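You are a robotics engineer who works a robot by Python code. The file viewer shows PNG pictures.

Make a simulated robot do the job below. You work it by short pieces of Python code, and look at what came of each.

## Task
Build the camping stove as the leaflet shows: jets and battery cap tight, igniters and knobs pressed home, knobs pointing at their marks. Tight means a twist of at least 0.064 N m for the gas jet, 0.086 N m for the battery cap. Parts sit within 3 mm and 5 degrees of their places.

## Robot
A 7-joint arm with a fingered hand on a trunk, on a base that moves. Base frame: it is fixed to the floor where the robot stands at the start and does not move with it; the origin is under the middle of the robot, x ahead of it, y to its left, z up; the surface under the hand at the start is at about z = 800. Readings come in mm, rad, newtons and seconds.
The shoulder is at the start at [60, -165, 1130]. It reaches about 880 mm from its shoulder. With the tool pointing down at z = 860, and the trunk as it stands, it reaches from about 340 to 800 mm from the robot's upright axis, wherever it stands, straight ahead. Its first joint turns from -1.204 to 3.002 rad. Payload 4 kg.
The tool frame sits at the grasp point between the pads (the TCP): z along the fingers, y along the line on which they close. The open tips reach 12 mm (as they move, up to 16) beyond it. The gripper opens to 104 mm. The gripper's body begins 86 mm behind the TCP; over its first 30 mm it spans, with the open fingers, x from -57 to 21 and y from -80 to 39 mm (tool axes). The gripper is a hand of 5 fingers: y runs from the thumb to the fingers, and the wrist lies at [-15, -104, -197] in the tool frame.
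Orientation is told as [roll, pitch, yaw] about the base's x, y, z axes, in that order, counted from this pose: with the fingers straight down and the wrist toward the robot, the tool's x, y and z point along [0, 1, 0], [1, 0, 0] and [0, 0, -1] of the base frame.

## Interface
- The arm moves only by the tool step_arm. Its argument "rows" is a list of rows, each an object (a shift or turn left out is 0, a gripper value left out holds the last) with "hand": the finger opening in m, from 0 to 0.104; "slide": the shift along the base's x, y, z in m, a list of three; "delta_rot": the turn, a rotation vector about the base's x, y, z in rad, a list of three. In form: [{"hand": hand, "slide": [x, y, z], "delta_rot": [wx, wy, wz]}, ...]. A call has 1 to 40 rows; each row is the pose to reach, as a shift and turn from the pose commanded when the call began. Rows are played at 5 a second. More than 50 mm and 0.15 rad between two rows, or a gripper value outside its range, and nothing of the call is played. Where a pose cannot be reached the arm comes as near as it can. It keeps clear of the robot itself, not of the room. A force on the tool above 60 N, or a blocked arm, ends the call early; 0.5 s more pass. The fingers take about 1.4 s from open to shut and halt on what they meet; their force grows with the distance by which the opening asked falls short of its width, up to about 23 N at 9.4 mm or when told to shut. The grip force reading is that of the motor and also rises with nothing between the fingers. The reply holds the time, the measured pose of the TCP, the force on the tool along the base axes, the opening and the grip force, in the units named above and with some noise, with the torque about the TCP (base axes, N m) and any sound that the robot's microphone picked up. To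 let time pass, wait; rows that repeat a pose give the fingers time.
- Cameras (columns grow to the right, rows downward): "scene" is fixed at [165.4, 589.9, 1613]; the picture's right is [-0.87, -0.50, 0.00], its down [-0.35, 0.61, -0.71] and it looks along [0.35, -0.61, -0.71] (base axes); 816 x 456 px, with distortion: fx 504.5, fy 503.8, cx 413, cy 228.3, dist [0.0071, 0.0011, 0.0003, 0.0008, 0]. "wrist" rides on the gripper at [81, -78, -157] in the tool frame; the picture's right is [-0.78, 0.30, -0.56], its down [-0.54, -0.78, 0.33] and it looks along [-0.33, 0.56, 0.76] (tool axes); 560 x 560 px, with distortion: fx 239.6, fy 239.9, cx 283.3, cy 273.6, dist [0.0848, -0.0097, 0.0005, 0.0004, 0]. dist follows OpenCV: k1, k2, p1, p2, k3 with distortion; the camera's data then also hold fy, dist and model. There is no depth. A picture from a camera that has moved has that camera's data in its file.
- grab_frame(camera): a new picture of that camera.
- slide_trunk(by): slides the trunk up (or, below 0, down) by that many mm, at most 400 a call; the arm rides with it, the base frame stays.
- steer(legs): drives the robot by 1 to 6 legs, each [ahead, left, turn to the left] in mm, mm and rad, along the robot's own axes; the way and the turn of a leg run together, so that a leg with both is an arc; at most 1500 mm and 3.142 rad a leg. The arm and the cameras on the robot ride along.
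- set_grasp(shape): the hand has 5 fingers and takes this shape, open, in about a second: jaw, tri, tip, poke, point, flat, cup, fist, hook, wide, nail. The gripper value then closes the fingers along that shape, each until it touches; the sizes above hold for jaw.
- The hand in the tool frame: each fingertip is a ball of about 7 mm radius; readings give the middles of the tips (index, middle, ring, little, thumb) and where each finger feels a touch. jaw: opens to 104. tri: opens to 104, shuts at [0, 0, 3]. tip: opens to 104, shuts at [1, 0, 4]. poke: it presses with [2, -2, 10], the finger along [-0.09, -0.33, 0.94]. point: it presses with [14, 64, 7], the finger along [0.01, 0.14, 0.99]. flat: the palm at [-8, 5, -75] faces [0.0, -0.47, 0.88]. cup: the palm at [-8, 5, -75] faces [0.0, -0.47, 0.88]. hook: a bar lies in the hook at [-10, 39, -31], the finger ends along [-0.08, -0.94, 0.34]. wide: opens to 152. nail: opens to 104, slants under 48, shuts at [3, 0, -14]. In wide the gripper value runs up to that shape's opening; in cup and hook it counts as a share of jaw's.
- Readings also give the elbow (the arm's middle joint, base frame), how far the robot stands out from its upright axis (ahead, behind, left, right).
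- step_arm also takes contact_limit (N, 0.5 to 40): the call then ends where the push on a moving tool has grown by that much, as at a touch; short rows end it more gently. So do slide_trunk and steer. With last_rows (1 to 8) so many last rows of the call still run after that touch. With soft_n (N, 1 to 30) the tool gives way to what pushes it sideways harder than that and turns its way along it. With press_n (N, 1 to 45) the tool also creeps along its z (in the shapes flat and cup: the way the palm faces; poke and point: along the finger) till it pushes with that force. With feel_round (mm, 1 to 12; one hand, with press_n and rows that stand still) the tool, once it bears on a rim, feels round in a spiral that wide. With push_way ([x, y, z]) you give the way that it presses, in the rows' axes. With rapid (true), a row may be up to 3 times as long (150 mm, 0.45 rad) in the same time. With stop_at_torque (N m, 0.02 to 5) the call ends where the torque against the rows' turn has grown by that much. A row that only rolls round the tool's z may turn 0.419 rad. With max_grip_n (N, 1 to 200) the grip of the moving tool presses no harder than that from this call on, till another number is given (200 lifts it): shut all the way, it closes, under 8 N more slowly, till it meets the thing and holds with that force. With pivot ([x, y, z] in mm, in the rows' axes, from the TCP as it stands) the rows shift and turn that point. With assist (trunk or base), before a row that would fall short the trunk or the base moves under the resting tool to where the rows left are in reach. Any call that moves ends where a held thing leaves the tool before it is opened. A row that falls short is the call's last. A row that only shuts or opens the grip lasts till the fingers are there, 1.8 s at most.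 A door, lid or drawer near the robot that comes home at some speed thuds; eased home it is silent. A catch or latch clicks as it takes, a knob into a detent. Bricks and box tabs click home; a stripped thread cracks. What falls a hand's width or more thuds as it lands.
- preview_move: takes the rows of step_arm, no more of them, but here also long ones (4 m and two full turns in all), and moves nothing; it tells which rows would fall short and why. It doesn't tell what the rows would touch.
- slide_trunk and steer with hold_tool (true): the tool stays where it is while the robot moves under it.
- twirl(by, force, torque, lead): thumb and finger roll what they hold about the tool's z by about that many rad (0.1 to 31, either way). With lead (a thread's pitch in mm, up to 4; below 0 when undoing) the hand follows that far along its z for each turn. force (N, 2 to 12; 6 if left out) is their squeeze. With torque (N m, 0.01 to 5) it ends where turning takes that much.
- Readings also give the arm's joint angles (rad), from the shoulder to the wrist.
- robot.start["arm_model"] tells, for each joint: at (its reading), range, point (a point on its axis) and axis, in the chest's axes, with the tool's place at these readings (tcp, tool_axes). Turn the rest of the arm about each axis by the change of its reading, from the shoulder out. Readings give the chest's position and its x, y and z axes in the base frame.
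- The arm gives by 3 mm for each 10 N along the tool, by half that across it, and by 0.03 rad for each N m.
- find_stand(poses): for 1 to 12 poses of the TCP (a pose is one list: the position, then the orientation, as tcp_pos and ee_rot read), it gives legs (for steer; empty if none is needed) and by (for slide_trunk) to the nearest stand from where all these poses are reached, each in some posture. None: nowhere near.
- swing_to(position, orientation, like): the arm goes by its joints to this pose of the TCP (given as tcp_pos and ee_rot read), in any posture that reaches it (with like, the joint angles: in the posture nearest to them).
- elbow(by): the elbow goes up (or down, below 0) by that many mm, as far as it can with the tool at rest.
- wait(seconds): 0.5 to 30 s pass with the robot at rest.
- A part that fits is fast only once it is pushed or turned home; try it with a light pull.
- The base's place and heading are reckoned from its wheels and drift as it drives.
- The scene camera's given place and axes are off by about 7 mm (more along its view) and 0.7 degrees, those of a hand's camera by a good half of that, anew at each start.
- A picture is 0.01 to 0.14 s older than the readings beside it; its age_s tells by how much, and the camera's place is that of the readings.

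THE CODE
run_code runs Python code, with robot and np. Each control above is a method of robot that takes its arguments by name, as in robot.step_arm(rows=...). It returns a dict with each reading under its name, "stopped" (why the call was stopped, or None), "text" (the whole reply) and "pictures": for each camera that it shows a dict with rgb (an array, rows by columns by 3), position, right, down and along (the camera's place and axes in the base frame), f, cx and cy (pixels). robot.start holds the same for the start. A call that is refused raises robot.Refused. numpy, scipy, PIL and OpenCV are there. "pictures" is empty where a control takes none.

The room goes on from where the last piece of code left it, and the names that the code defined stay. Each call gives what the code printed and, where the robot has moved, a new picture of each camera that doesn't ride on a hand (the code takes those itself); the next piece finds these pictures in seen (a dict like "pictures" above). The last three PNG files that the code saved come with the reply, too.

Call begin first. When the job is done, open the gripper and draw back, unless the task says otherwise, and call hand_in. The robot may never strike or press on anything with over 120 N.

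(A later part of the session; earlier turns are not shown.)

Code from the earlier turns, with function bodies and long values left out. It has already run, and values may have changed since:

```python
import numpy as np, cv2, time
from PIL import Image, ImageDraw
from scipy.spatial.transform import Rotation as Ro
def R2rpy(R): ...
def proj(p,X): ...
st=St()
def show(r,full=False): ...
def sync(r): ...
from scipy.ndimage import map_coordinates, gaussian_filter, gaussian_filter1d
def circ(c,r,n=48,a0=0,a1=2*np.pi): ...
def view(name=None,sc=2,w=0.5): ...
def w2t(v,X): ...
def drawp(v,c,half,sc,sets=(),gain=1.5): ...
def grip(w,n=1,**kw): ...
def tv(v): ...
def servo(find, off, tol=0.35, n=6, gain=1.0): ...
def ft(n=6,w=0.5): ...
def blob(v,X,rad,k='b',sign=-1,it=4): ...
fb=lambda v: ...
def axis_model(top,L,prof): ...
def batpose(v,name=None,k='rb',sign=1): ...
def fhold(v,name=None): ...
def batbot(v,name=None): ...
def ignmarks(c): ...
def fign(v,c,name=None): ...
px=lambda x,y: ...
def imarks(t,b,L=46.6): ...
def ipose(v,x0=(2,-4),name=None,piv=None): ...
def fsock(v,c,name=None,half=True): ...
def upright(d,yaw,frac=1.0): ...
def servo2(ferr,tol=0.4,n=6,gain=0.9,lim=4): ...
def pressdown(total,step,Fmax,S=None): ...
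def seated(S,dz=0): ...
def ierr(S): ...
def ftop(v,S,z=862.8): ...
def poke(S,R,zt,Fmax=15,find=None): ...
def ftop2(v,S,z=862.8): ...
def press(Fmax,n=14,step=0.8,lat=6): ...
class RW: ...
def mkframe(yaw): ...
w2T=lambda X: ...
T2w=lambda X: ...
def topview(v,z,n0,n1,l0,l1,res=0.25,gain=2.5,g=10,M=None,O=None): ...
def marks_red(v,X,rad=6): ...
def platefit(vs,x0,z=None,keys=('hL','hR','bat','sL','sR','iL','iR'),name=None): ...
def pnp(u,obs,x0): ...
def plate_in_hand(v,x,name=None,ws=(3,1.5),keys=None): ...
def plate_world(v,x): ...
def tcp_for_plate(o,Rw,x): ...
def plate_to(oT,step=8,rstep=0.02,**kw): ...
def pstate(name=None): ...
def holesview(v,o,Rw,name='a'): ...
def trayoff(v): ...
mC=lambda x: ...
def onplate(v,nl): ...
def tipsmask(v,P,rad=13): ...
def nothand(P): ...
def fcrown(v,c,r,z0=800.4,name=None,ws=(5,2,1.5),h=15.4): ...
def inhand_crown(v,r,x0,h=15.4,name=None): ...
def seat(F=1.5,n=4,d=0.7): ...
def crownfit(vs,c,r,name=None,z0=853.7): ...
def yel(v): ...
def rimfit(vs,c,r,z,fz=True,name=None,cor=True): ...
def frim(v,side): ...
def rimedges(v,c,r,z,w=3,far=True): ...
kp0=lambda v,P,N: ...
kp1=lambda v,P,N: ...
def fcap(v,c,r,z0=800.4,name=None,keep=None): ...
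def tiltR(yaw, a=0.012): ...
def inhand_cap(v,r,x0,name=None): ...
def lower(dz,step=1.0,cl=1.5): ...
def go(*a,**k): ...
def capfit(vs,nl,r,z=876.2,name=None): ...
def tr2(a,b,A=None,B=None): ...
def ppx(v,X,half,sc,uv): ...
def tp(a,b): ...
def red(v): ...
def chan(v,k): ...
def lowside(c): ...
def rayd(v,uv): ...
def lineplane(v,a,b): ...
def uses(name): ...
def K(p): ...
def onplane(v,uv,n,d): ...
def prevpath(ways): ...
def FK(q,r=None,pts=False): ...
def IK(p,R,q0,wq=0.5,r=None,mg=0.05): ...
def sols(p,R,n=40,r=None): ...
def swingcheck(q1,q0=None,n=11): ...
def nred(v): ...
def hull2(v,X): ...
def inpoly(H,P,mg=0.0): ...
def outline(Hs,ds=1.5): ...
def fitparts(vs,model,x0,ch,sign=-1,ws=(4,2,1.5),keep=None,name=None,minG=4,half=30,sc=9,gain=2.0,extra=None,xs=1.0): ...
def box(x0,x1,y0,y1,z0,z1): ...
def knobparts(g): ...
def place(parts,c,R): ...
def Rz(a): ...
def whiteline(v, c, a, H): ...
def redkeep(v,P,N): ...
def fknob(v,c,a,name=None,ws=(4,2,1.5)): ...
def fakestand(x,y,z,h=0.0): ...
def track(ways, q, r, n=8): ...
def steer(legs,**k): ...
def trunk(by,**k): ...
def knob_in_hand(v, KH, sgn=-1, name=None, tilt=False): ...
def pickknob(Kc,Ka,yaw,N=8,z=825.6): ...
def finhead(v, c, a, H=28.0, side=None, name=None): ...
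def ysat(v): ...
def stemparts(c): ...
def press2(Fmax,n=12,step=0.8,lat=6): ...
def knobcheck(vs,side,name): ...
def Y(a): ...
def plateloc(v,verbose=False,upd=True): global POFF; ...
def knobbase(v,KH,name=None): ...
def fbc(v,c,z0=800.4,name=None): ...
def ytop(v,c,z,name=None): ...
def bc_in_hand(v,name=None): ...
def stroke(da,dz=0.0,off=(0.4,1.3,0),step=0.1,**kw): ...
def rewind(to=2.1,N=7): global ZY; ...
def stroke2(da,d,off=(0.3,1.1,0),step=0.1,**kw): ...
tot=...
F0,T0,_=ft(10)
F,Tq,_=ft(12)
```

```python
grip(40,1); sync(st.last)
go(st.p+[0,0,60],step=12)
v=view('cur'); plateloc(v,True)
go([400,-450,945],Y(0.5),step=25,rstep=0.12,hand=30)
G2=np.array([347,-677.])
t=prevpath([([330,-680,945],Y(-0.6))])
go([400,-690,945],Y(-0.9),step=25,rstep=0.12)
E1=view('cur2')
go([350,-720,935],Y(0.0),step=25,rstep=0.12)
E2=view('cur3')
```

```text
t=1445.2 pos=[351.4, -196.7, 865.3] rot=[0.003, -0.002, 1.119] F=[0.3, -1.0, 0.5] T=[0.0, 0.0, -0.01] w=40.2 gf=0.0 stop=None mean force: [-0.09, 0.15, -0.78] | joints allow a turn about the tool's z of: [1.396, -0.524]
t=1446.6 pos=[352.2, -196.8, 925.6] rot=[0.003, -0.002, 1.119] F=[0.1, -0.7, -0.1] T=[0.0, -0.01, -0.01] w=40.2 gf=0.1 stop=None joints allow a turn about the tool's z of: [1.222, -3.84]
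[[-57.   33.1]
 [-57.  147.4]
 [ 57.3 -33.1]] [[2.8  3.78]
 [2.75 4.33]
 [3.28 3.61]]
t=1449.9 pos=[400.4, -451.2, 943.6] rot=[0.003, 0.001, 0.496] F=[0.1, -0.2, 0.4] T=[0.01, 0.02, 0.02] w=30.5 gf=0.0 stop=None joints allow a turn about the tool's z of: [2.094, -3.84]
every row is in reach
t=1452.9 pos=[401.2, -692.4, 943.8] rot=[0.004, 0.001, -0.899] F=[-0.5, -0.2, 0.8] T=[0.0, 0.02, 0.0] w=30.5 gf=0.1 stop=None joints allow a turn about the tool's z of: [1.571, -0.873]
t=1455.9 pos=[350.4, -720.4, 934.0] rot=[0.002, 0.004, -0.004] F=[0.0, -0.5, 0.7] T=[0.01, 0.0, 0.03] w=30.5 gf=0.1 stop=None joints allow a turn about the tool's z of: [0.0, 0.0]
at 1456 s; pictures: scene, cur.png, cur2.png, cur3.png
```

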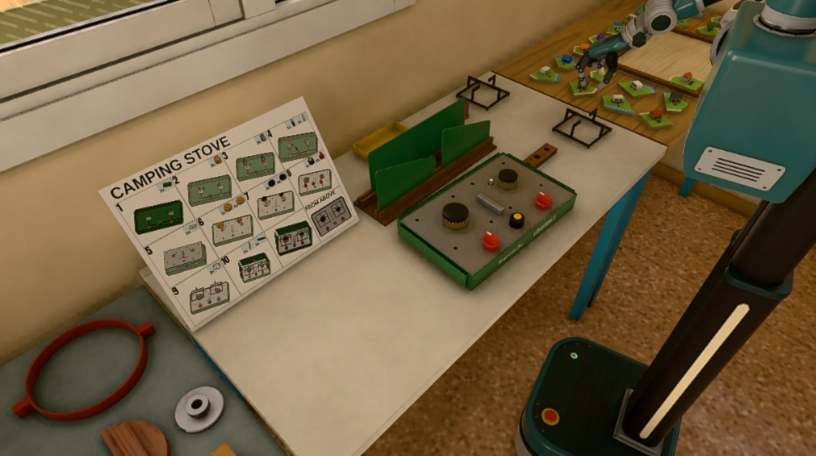

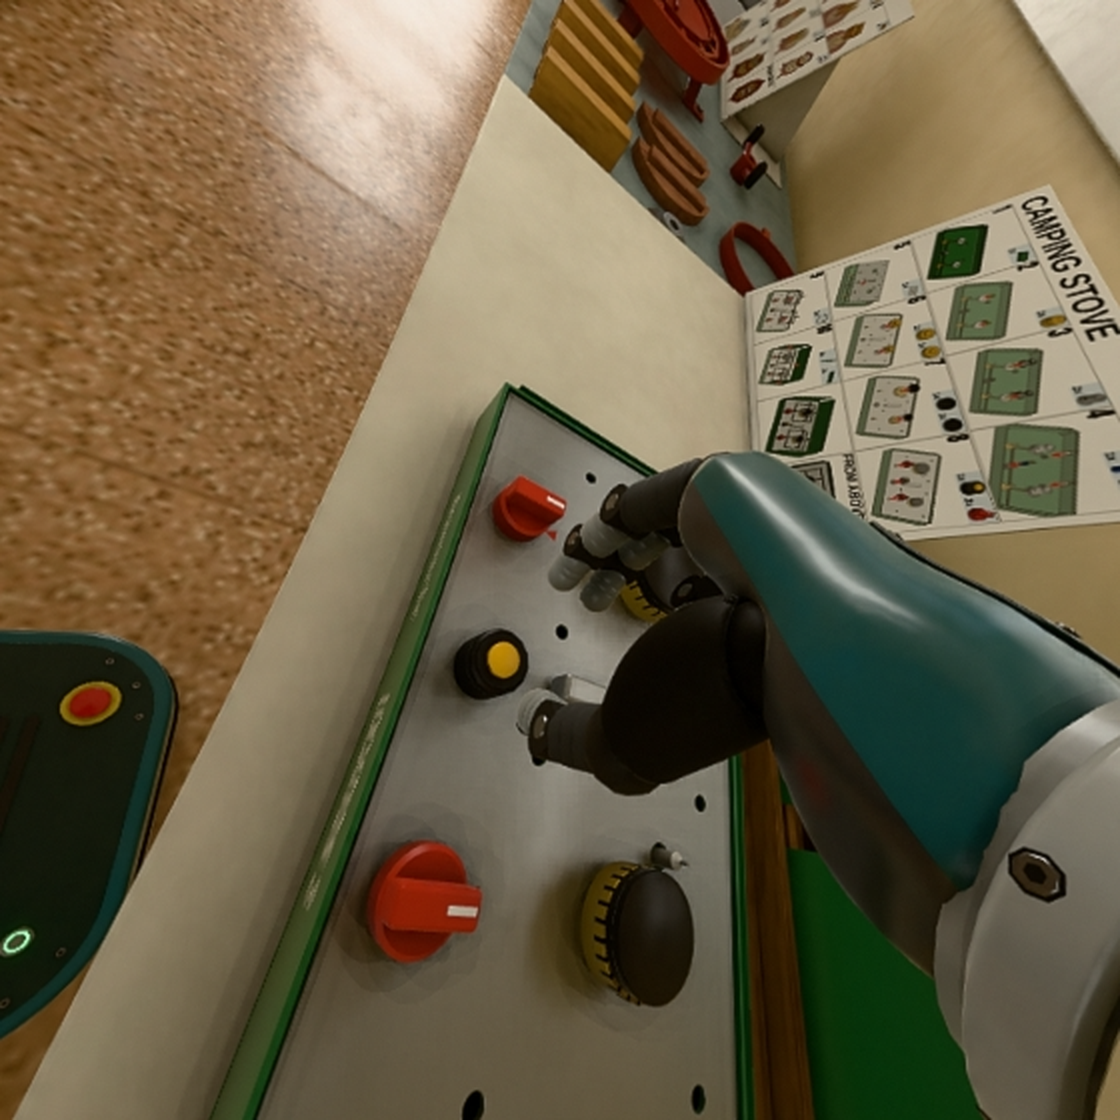

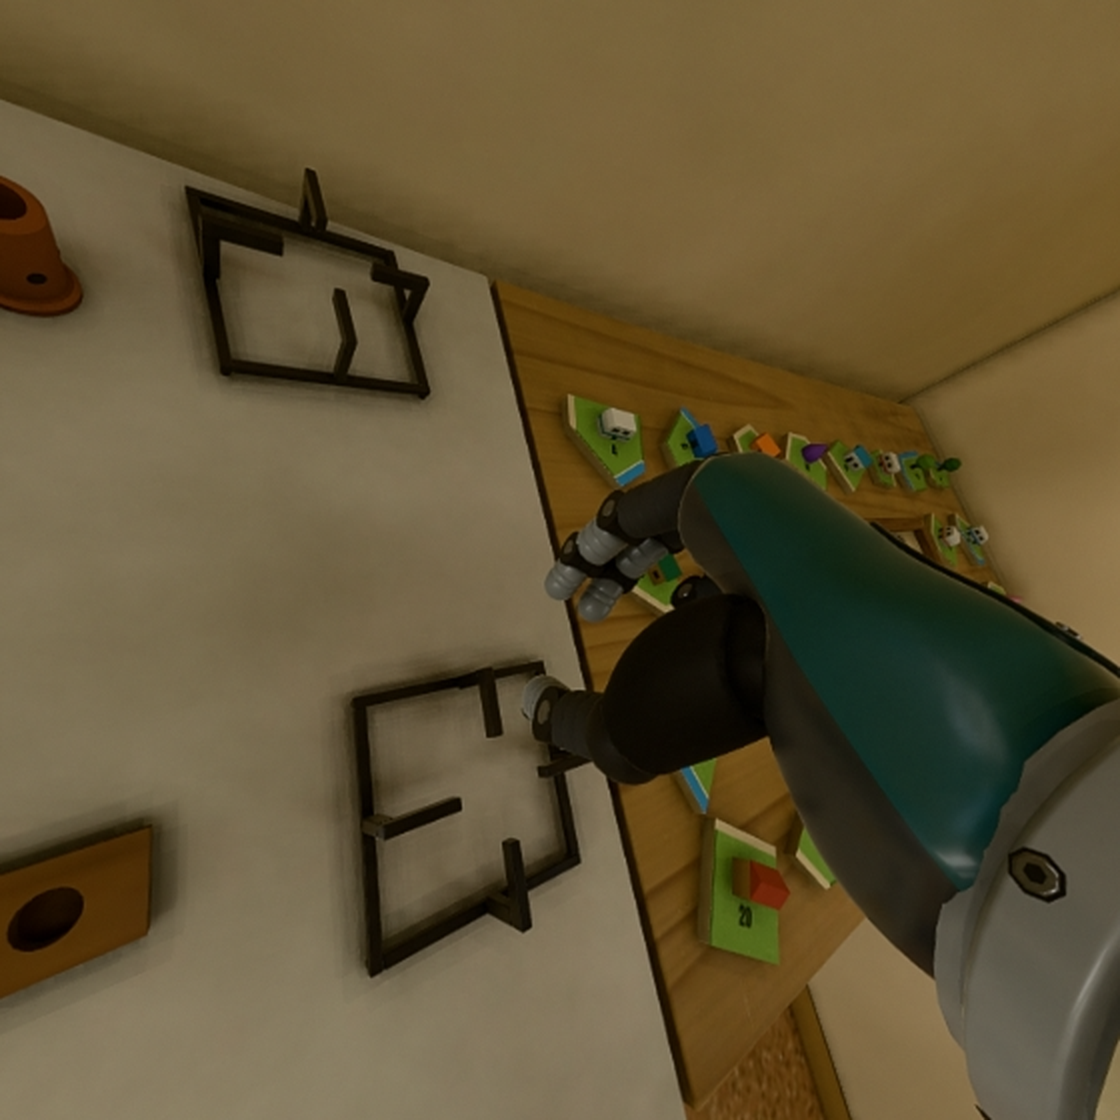

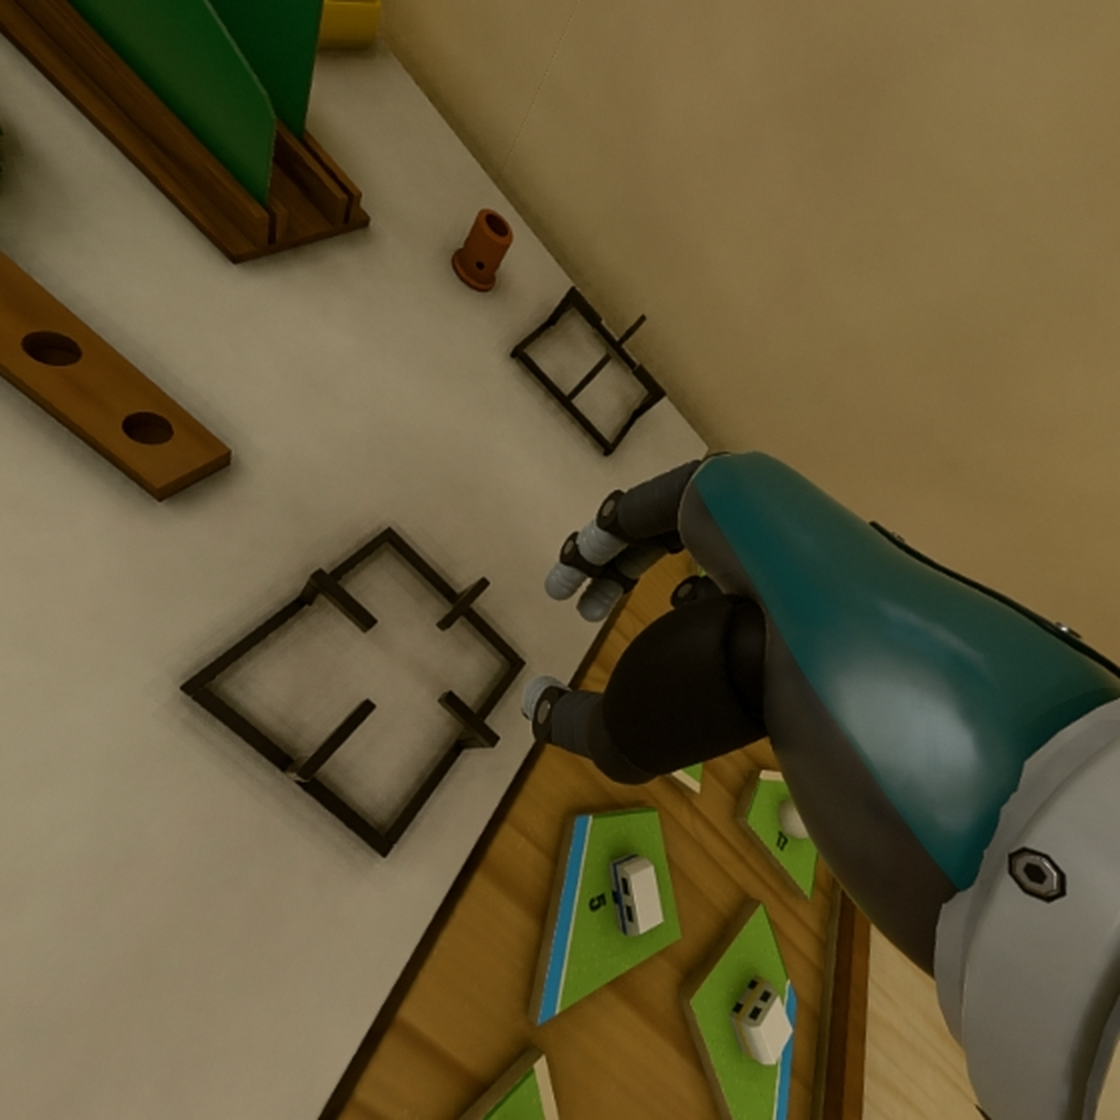

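```python
C_=[tr2(a,b,E1,E2) for a,b in (((357,701),(390,533)),((372,968),(187,688)),((575,860),(385,850)),((540,665),(520,662)))]
for c in C_: print(c)
print('tip',tr2((460,803),(372,624),E1,E2),'outer',tr2((383,830),(316,574),E1,E2))
C_=np.array([c[0] for c in C_]); G2=np.r_[C_.mean(0)[:2],800.4]; d=(C_[0]-C_[1])+(C_[3]-C_[2]); G2a=np.arctan2(d[1],d[0]); print(G2,G2a)
def grateparts(g):
    S,w,z0,z1,t,a,H,ha,ri,rf=g; out=[]
    for k in range(4):
        Rk=Rz(k*np.pi/2).T
        out+= [box(S-w,S+w,-S-w,S+w,z0,z1)@Rk, box(S+w-a,S+w,-t,t,z1,H)@Rk, box(ri,S+w,-t,t,H-ha,H)@Rk, np.vstack([circ([S,S,0],rf,10),circ([S,S,z0],rf,10)])@Rk]
    return out
def lum(v): return np.log(v['rgb'].astype(float).mean(2)+8)*60
def gkeep(v,P,N):
    g=v['rgb'].astype(float); L=g.mean(2); out=map_coordinates(L,(P+2.5*N)[:,::-1].T,order=1); ins=map_coordinates(L,(P-1.0*N)[:,::-1].T,order=1)
    return tipsmask(v,P)&nothand(P)&(out>45)&~((P[:,1]>335)&(P[:,0]>255)&(P[:,1]<400))
g0=[57.2,3,5,10,3,8,45,8,20,3]
x,m,n_=fitparts([E1,E2],lambda x:place(grateparts(x[3:]),np.r_[x[:2],800.4],Rz(x[2])),np.r_[G2[:2],G2a,g0],lum,sign=1,ws=(4,3,2,1.5),keep=gkeep,name='f0',half=95,sc=4,gain=2.5,xs=[1,1,.02]+[1]*10); print(x,m,n_)
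```

```text
(array([ 412.14, -649.4 ,  807.88]), [1.1240364725096255, 0.9250431608607818])
(array([ 300.53, -616.23,  806.58]), [0.9082126832328149, 0.8455727985173312])
(array([ 268.54, -727.93,  808.29]), [0.9262478643871646, 1.1068998569120876])
(array([ 379.48, -758.29,  811.52]), [0.2618746375043463, 0.27230857059587177])
tip (array([ 347.37, -664.18,  848.78]), [0.3861643935406658, 0.36264108485619945]) outer (array([ 357.2 , -631.51,  845.6 ]), [0.7535391270549544, 0.6450875537640723])
[ 340.17 -687.96  800.4 ] -0.2780351781148003
[ 340.57 -688.37   -0.28   56.98    2.56    6.38   11.27    2.67    6.88   48.38    9.01   24.67    2.89] 0.27151233726285584 951
at 1456 s; pictures: f0.png
```

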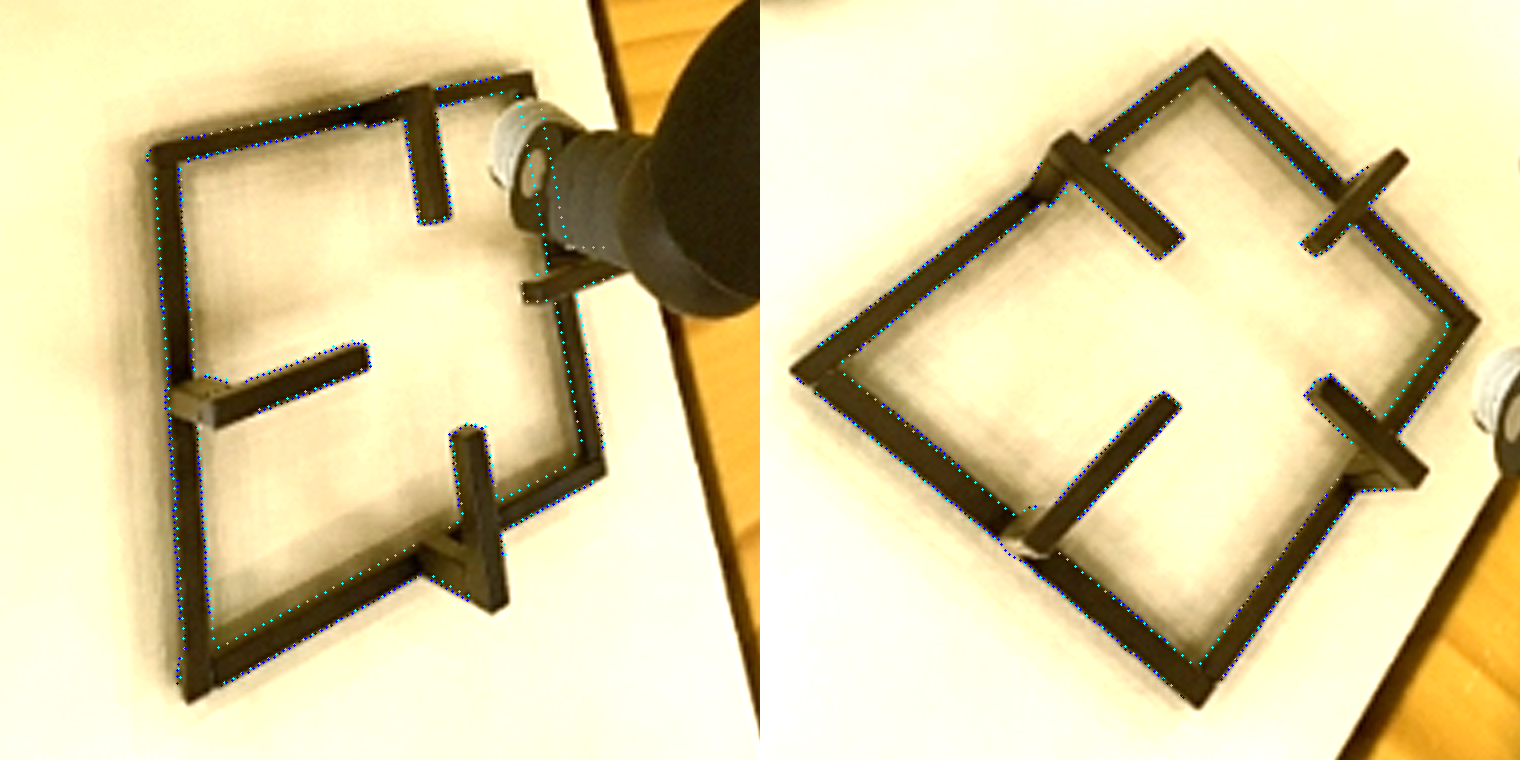

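```python
GG=x[3:].copy(); G2=np.r_[x[:2],800.4]; G2a=x[2]
go(np.r_[G2[:2],940],Y(G2a),step=20,rstep=0.1)
r=robot.set_grasp(shape='wide'); st.last=r
for w in (152,135,120,105):
    grip(w,1); r=robot.wait(seconds=0.5); print(w,r['width'],r['fingertips'])
grip(120,1)
v=view('cur')
sc=robot.grab_frame(camera='scene')['pictures']['scene']
Image.fromarray(drawp(sc,proj(sc,v['p']+[0,0,50])[0],60,7,[],1.5)).save('p.png')
```

```text
t=1458.0 pos=[340.9, -689.1, 939.2] rot=[-0.002, -0.001, -0.28] F=[0.0, -0.6, -0.1] T=[-0.01, 0.03, -0.01] w=30.5 gf=0.0 stop=None joints allow a turn about the tool's z of: [2.094, -0.175]
t=1459.4 pos=[342.4, -688.6, 939.7] rot=[0.0, -0.001, -0.278] F=[0.7, 0.1, 0.4] T=[0.02, -0.02, -0.03] w=151.5 gf=0.0 stop=None mean force: [-0.19, -0.26, -0.23] | joints allow a turn about the tool's z of: [2.094, -0.175]
152 151.5 [[5.3, 82.3, -13.8], [-10.5, 83.3, -13.1], [-28.4, 84.1, -17.0], [-45.7, 78.0, -37.5], [0.1, -83.7, -15.3]]
t=1461.4 pos=[342.5, -688.6, 939.6] rot=[0.0, -0.001, -0.278] F=[0.0, 0.7, 0.4] T=[0.03, -0.01, 0.02] w=135.6 gf=0.1 stop=None mean force: [-0.05, 0.04, 0.01] | joints allow a turn about the tool's z of: [2.094, -0.175]
135 135.1 [[5.9, 74.2, -6.8], [-11.0, 75.9, -6.2], [-28.2, 74.7, -9.8], [-43.8, 70.8, -31.0], [-0.8, -74.6, -7.8]]
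t=1463.2 pos=[342.5, -688.6, 939.7] rot=[0.0, -0.001, -0.278] F=[0.0, 0.4, -0.7] T=[0.0, 0.01, -0.01] w=119.0 gf=0.0 stop=None mean force: [-0.19, 0.09, 0.08] | joints allow a turn about the tool's z of: [2.094, -0.175]
120 120.8 [[5.7, 65.8, -2.5], [-10.9, 67.2, -0.2], [-27.5, 68.0, -5.9], [-42.6, 64.2, -25.4], [-0.1, -67.5, -3.2]]
t=1464.8 pos=[342.5, -688.7, 939.7] rot=[0.0, -0.001, -0.278] F=[0.4, -0.1, -0.2] T=[0.03, -0.02, -0.03] w=95.5 gf=0.1 stop=None mean force: [-0.11, -0.28, -0.12] | joints allow a turn about the tool's z of: [2.094, -0.175]
105 105.4 [[6.2, 58.4, 1.9], [-11.3, 59.2, 4.0], [-27.1, 59.6, 0.4], [-42.9, 57.3, -19.3], [-0.9, -59.7, 1.3]]
t=1466.3 pos=[342.5, -688.6, 939.7] rot=[0.0, -0.001, -0.278] F=[-0.2, 0.0, 0.0] T=[0.04, 0.02, 0.0] w=119.3 gf=0.1 stop=None mean force: [-0.2, -0.39, 0.07] | joints allow a turn about the tool's z of: [2.094, -0.175]
at 1467 s; pictures: scene, cur.png, p.png
```

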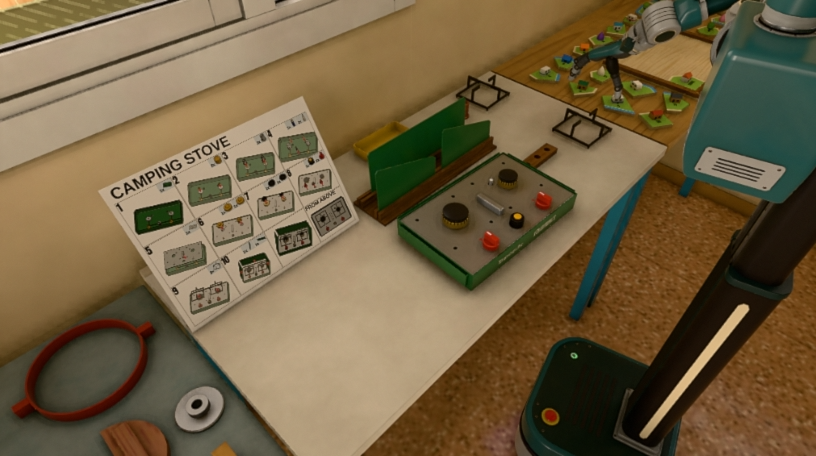

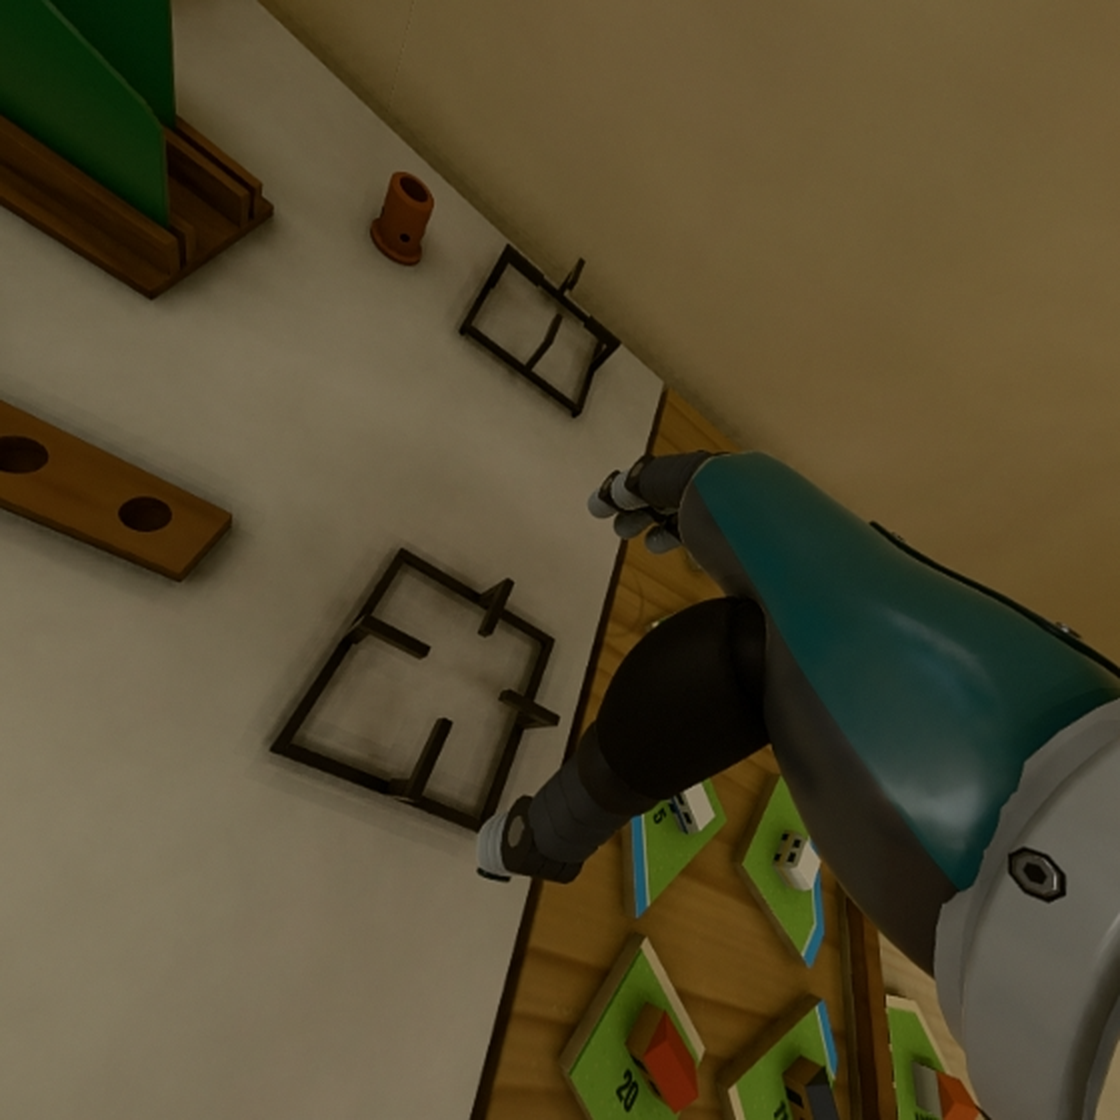

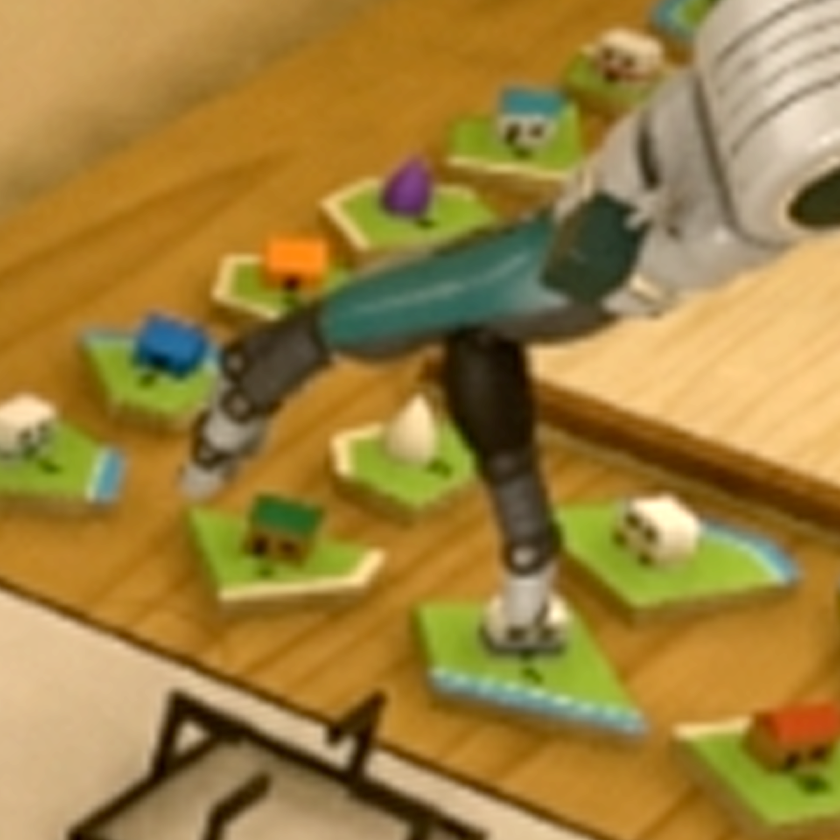

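```python
HM=np.zeros((560,560),np.uint8)
for poly in ([(455,830),(510,780),(570,735),(590,675),(655,605),(700,590),(790,590),(790,770),(650,850),(590,910),(465,915)],[(575,500),(610,450),(720,440),(1120,650),(1120,1120),(940,1120),(760,760),(740,590),(690,560),(610,552),(580,530)]):
    cv2.fillPoly(HM,[(np.array(poly)/2).astype(np.int32)],1)
HM=cv2.dilate(HM,np.ones((5,5),np.uint8))
def gkeep2(v,P,N):
    L=v['rgb'].astype(float).mean(2); out=map_coordinates(L,(P+2.5*N)[:,::-1].T,order=1)
    Q=np.clip(np.round(P).astype(int),0,559); return (HM[Q[:,1],Q[:,0]]==0)&(out>35)
def fgrate(v,c,a,name=None,ws=(4,2,1.5)):
    x,m,n_=fitparts([v],lambda x:place(grateparts(GG),np.r_[x[:2],c[2]],Rz(x[2])),[c[0],c[1],a],lum,sign=1,ws=ws,keep=gkeep2,name=name,half=140,sc=3,gain=2.5,xs=[1,1,.02])
    return np.r_[x[:2],c[2]],x[2],m,n_
print(fgrate(v,G2,G2a))
GA=0.0436; GO=np.array([2.8,0,0.])
def gpose(c,a,z): R=Y(a-GA); return np.r_[(c-R@GO)[:2],z],R
p,R=gpose(G2,G2a,870); go(p,R,step=15,hand=137,contact_limit=3)
v=view(); g=fgrate(v,G2,G2a); print(g)
v,e=servo(lambda v:fgrate(v,G2,G2a)[0],np.array([2.8,0,0]),tol=0.7,n=3)
r=go(np.r_[st.p[:2],838],step=6,contact_limit=2.5); assert not r['stopped']
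v,e=servo(lambda v:fgrate(v,G2,G2a)[0],np.array([2.8,0,0]),tol=0.7,n=3)
v=view('cur'); g=fgrate(v,G2,G2a,'f0'); print(g,w2t(v,g[0]),R2rpy(v['Rt']),v['r']['fingertips'])
```

```text
(array([ 341.8 , -687.82,  800.4 ]), np.float64(-0.2812953499699537), 0.10162088262651192, 484)
t=1470.0 pos=[341.0, -691.2, 869.5] rot=[0.002, 0.003, -0.318] F=[-0.4, 0.1, 0.8] T=[0.01, -0.01, 0.03] w=139.6 gf=0.0 stop=None joints allow a turn about the tool's z of: [2.094, -0.349]
(array([ 340.2 , -688.09,  800.4 ]), np.float64(-0.2797390047184016), 0.10420475041500055, 481)
servo 0 [ 340.2  -688.14  800.4 ] err [-1.83 -0.06] z 869.9 rot [-3.61 -2.39 -3.21]
servo 1 [ 340.55 -688.75  800.4 ] err [-0.38  0.75] z 869.4 rot [-4.04 -2.22 -3.15]
servo 2 [ 340.56 -688.78  800.4 ] err [ 1.03 -0.94] z 870.2 rot [-3.66 -3.26 -2.72]
t=1475.3 pos=[339.8, -690.6, 837.6] rot=[0.002, 0.003, -0.32] F=[0.3, -0.4, -0.2] T=[0.02, 0.01, -0.02] w=139.6 gf=0.2 stop=None joints allow a turn about the tool's z of: [2.094, -0.349]
servo 0 [ 341.26 -688.91  800.4 ] err [ 1.03 -1.59] z 837.9 rot [-3.74 -2.31 -3.35]
servo 1 [ 341.5  -688.53  800.4 ] err [0.09 0.26] z 837.3 rot [-3.44 -2.05 -3.49]
(array([ 341.47, -688.54,  800.4 ]), np.float64(-0.28013741689779836), 0.19572027112049284, 407) [ 2.96  0.08 36.88] [ 0.    0.   -0.32] [[6.6, 75.3, -7.9], [-11.6, 76.0, -7.5], [-28.1, 76.3, -10.9], [-44.5, 71.7, -30.2], [-1.0, -76.5, -8.9]]
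at 1477 s; pictures: scene, cur.png, f0.png
```

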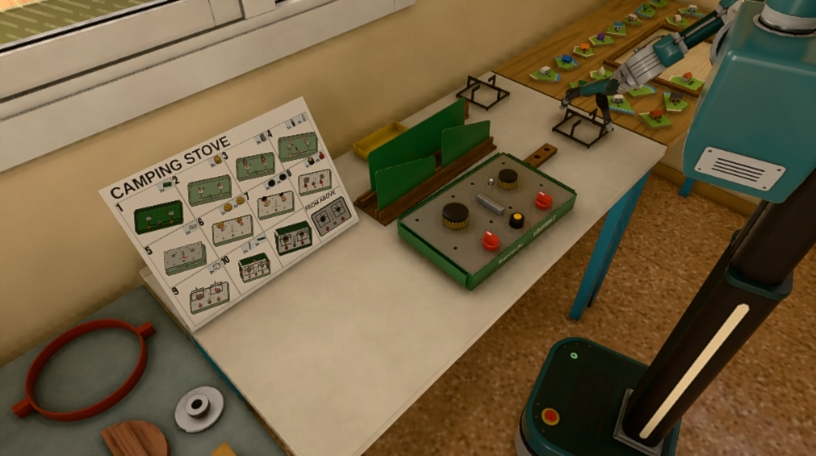

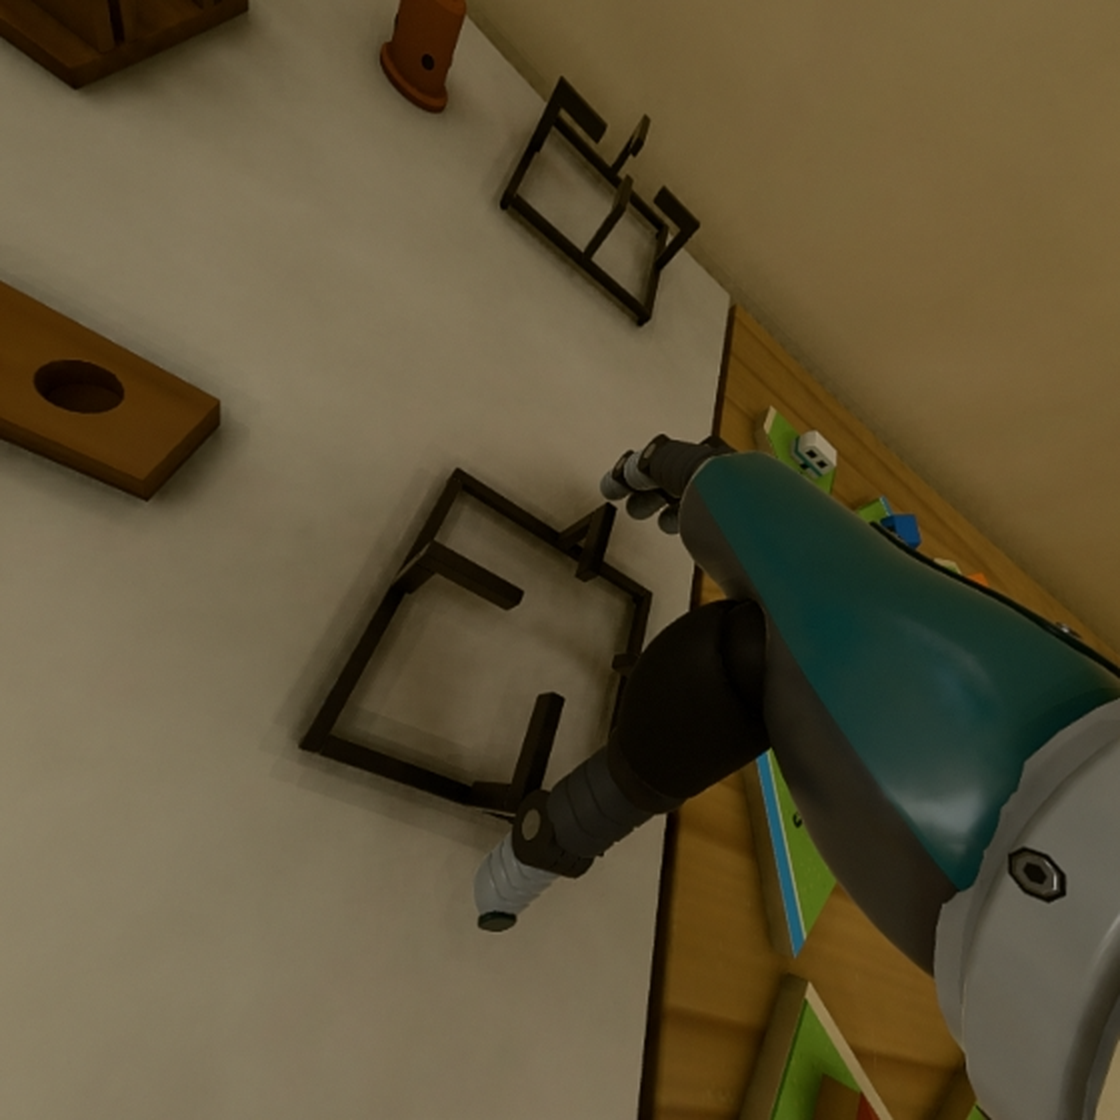

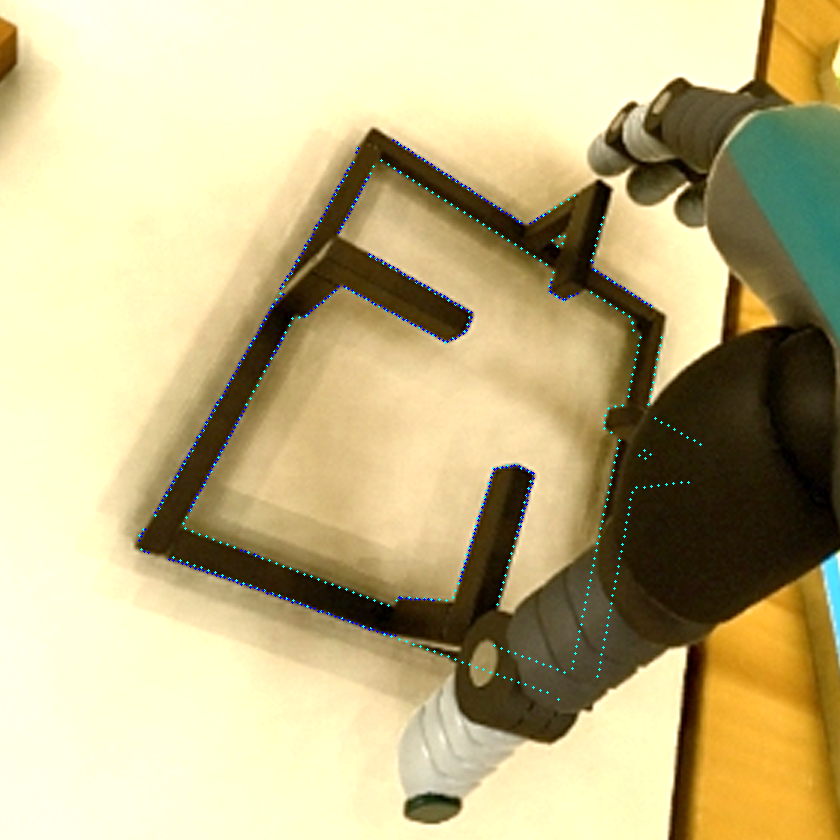

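```python
grip(126,1,max_grip_n=10); r=grip(108,3,max_grip_n=10)
v=view(); print(v['r']['fingertips']); g=fgrate(v,G2,G2a); print(g,w2t(v,g[0])); GHc=w2t(v,g[0]); GHR=v['Rt'].T@Rz(g[1])
def grate_in_hand(v,c0,R0,name=None,ws=(4,2,1.5)):
    u=tv(v)
    def pose(x): return c0+x[:3],Ro.from_rotvec(x[3:]).as_matrix()@R0
    x,m,n_=fitparts([u],lambda x:place(grateparts(GG),*pose(x)),np.zeros(6),lum,sign=1,ws=ws,keep=lambda v_,P,N:gkeep2(v,P,N),name=name,half=140,sc=3,gain=2.5,xs=[1,1,1,.02,.02,.02])
    return pose(x)+(x,m,n_)
c1,R1,x,m,n_=grate_in_hand(v,GHc,GHR); print(np.round(x,3),m,n_)
go(st.p+[0,0,9],step=3)
for i in range(3):
    v=view('cur',w=1.5); show(v['r']); c1,R1,x,m,n_=grate_in_hand(v,GHc,GHR,'f0'); print(np.round(x[:3],2),np.round(x[3:]*1000),m,n_)
```

```text
t=1478.4 pos=[340.5, -691.0, 837.0] rot=[0.002, 0.003, -0.32] F=[0.0, -0.2, 0.0] T=[-0.01, 0.0, 0.02] w=125.5 gf=0.0 stop=None mean force: [-0.13, 0.08, -0.08] | joints allow a turn about the tool's z of: [2.094, -0.349]
t=1479.7 pos=[340.1, -690.9, 837.5] rot=[0.002, 0.005, -0.318] F=[0.1, -0.4, 2.0] T=[-0.01, 0.08, 0.0] w=117.7 gf=9.5 stop=None mean force: [-0.04, 0.12, 1.29] | touch: [[6.9, 61.9, -12.3], -, -, -, [-0.7, -58.0, -11.0]] | joints allow a turn about the tool's z of: [2.094, -0.349]
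[[4.8, 68.1, -3.2], [-10.4, 62.1, 0.7], [-27.4, 61.8, 0.0], [-42.0, 58.0, -19.7], [-0.6, -63.5, -2.1]]
(array([ 343.51, -688.8 ,  800.4 ]), np.float64(-0.2777992540931606), 0.19991683594189702, 413) [ 3.35  2.42 37.25]
[ 0.15 -0.32 -0.66  0.    0.    0.  ] 0.10087082663940095 413
t=1481.2 pos=[339.5, -691.5, 845.1] rot=[0.002, 0.001, -0.318] F=[0.0, 0.8, -1.1] T=[-0.05, -0.09, -0.02] w=117.6 gf=9.8 stop=None touch: [[6.6, 62.4, -4.6], -, -, -, [1.2, -57.7, -6.2]] | joints allow a turn about the tool's z of: [2.094, -0.349]
t=1482.7 pos=[339.6, -691.8, 845.2] rot=[0.005, 0.001, -0.32] F=[0.0, 0.1, -0.9] T=[-0.01, -0.07, -0.02] w=116.9 gf=9.9 stop=None mean force: [0.01, -0.37, -1.3] | touch: [[6.6, 62.8, -4.6], -, -, -, [0.6, -57.5, -6.4]]
[ 0.63 -2.98  0.74] [ 23. -22.  -2.] 0.19082620112542514 419
t=1484.2 pos=[339.6, -691.7, 845.1] rot=[0.005, 0.001, -0.32] F=[-0.3, -0.7, -0.7] T=[-0.03, -0.1, 0.02] w=116.9 gf=10.7 stop=None mean force: [0.53, -0.14, -0.99] | touch: [[7.8, 61.2, -4.1], -, -, -, [0.8, -58.3, -7.5]]
[ 0.6  -2.95  0.77] [ 23. -21.  -2.] 0.16017530315846074 439
t=1485.7 pos=[339.6, -691.7, 845.1] rot=[0.005, 0.001, -0.32] F=[1.0, -0.6, -0.8] T=[0.01, -0.12, -0.03] w=116.9 gf=9.8 stop=None mean force: [0.46, -0.59, -0.8] | touch: [[7.1, 62.1, -3.7], -, -, -, [1.5, -58.5, -6.5]]
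[ 0.59 -3.04  1.13] [ 28. -21.  -2.] 0.17333907711450625 390
at 1486 s; pictures: scene, cur.png, f0.png
```

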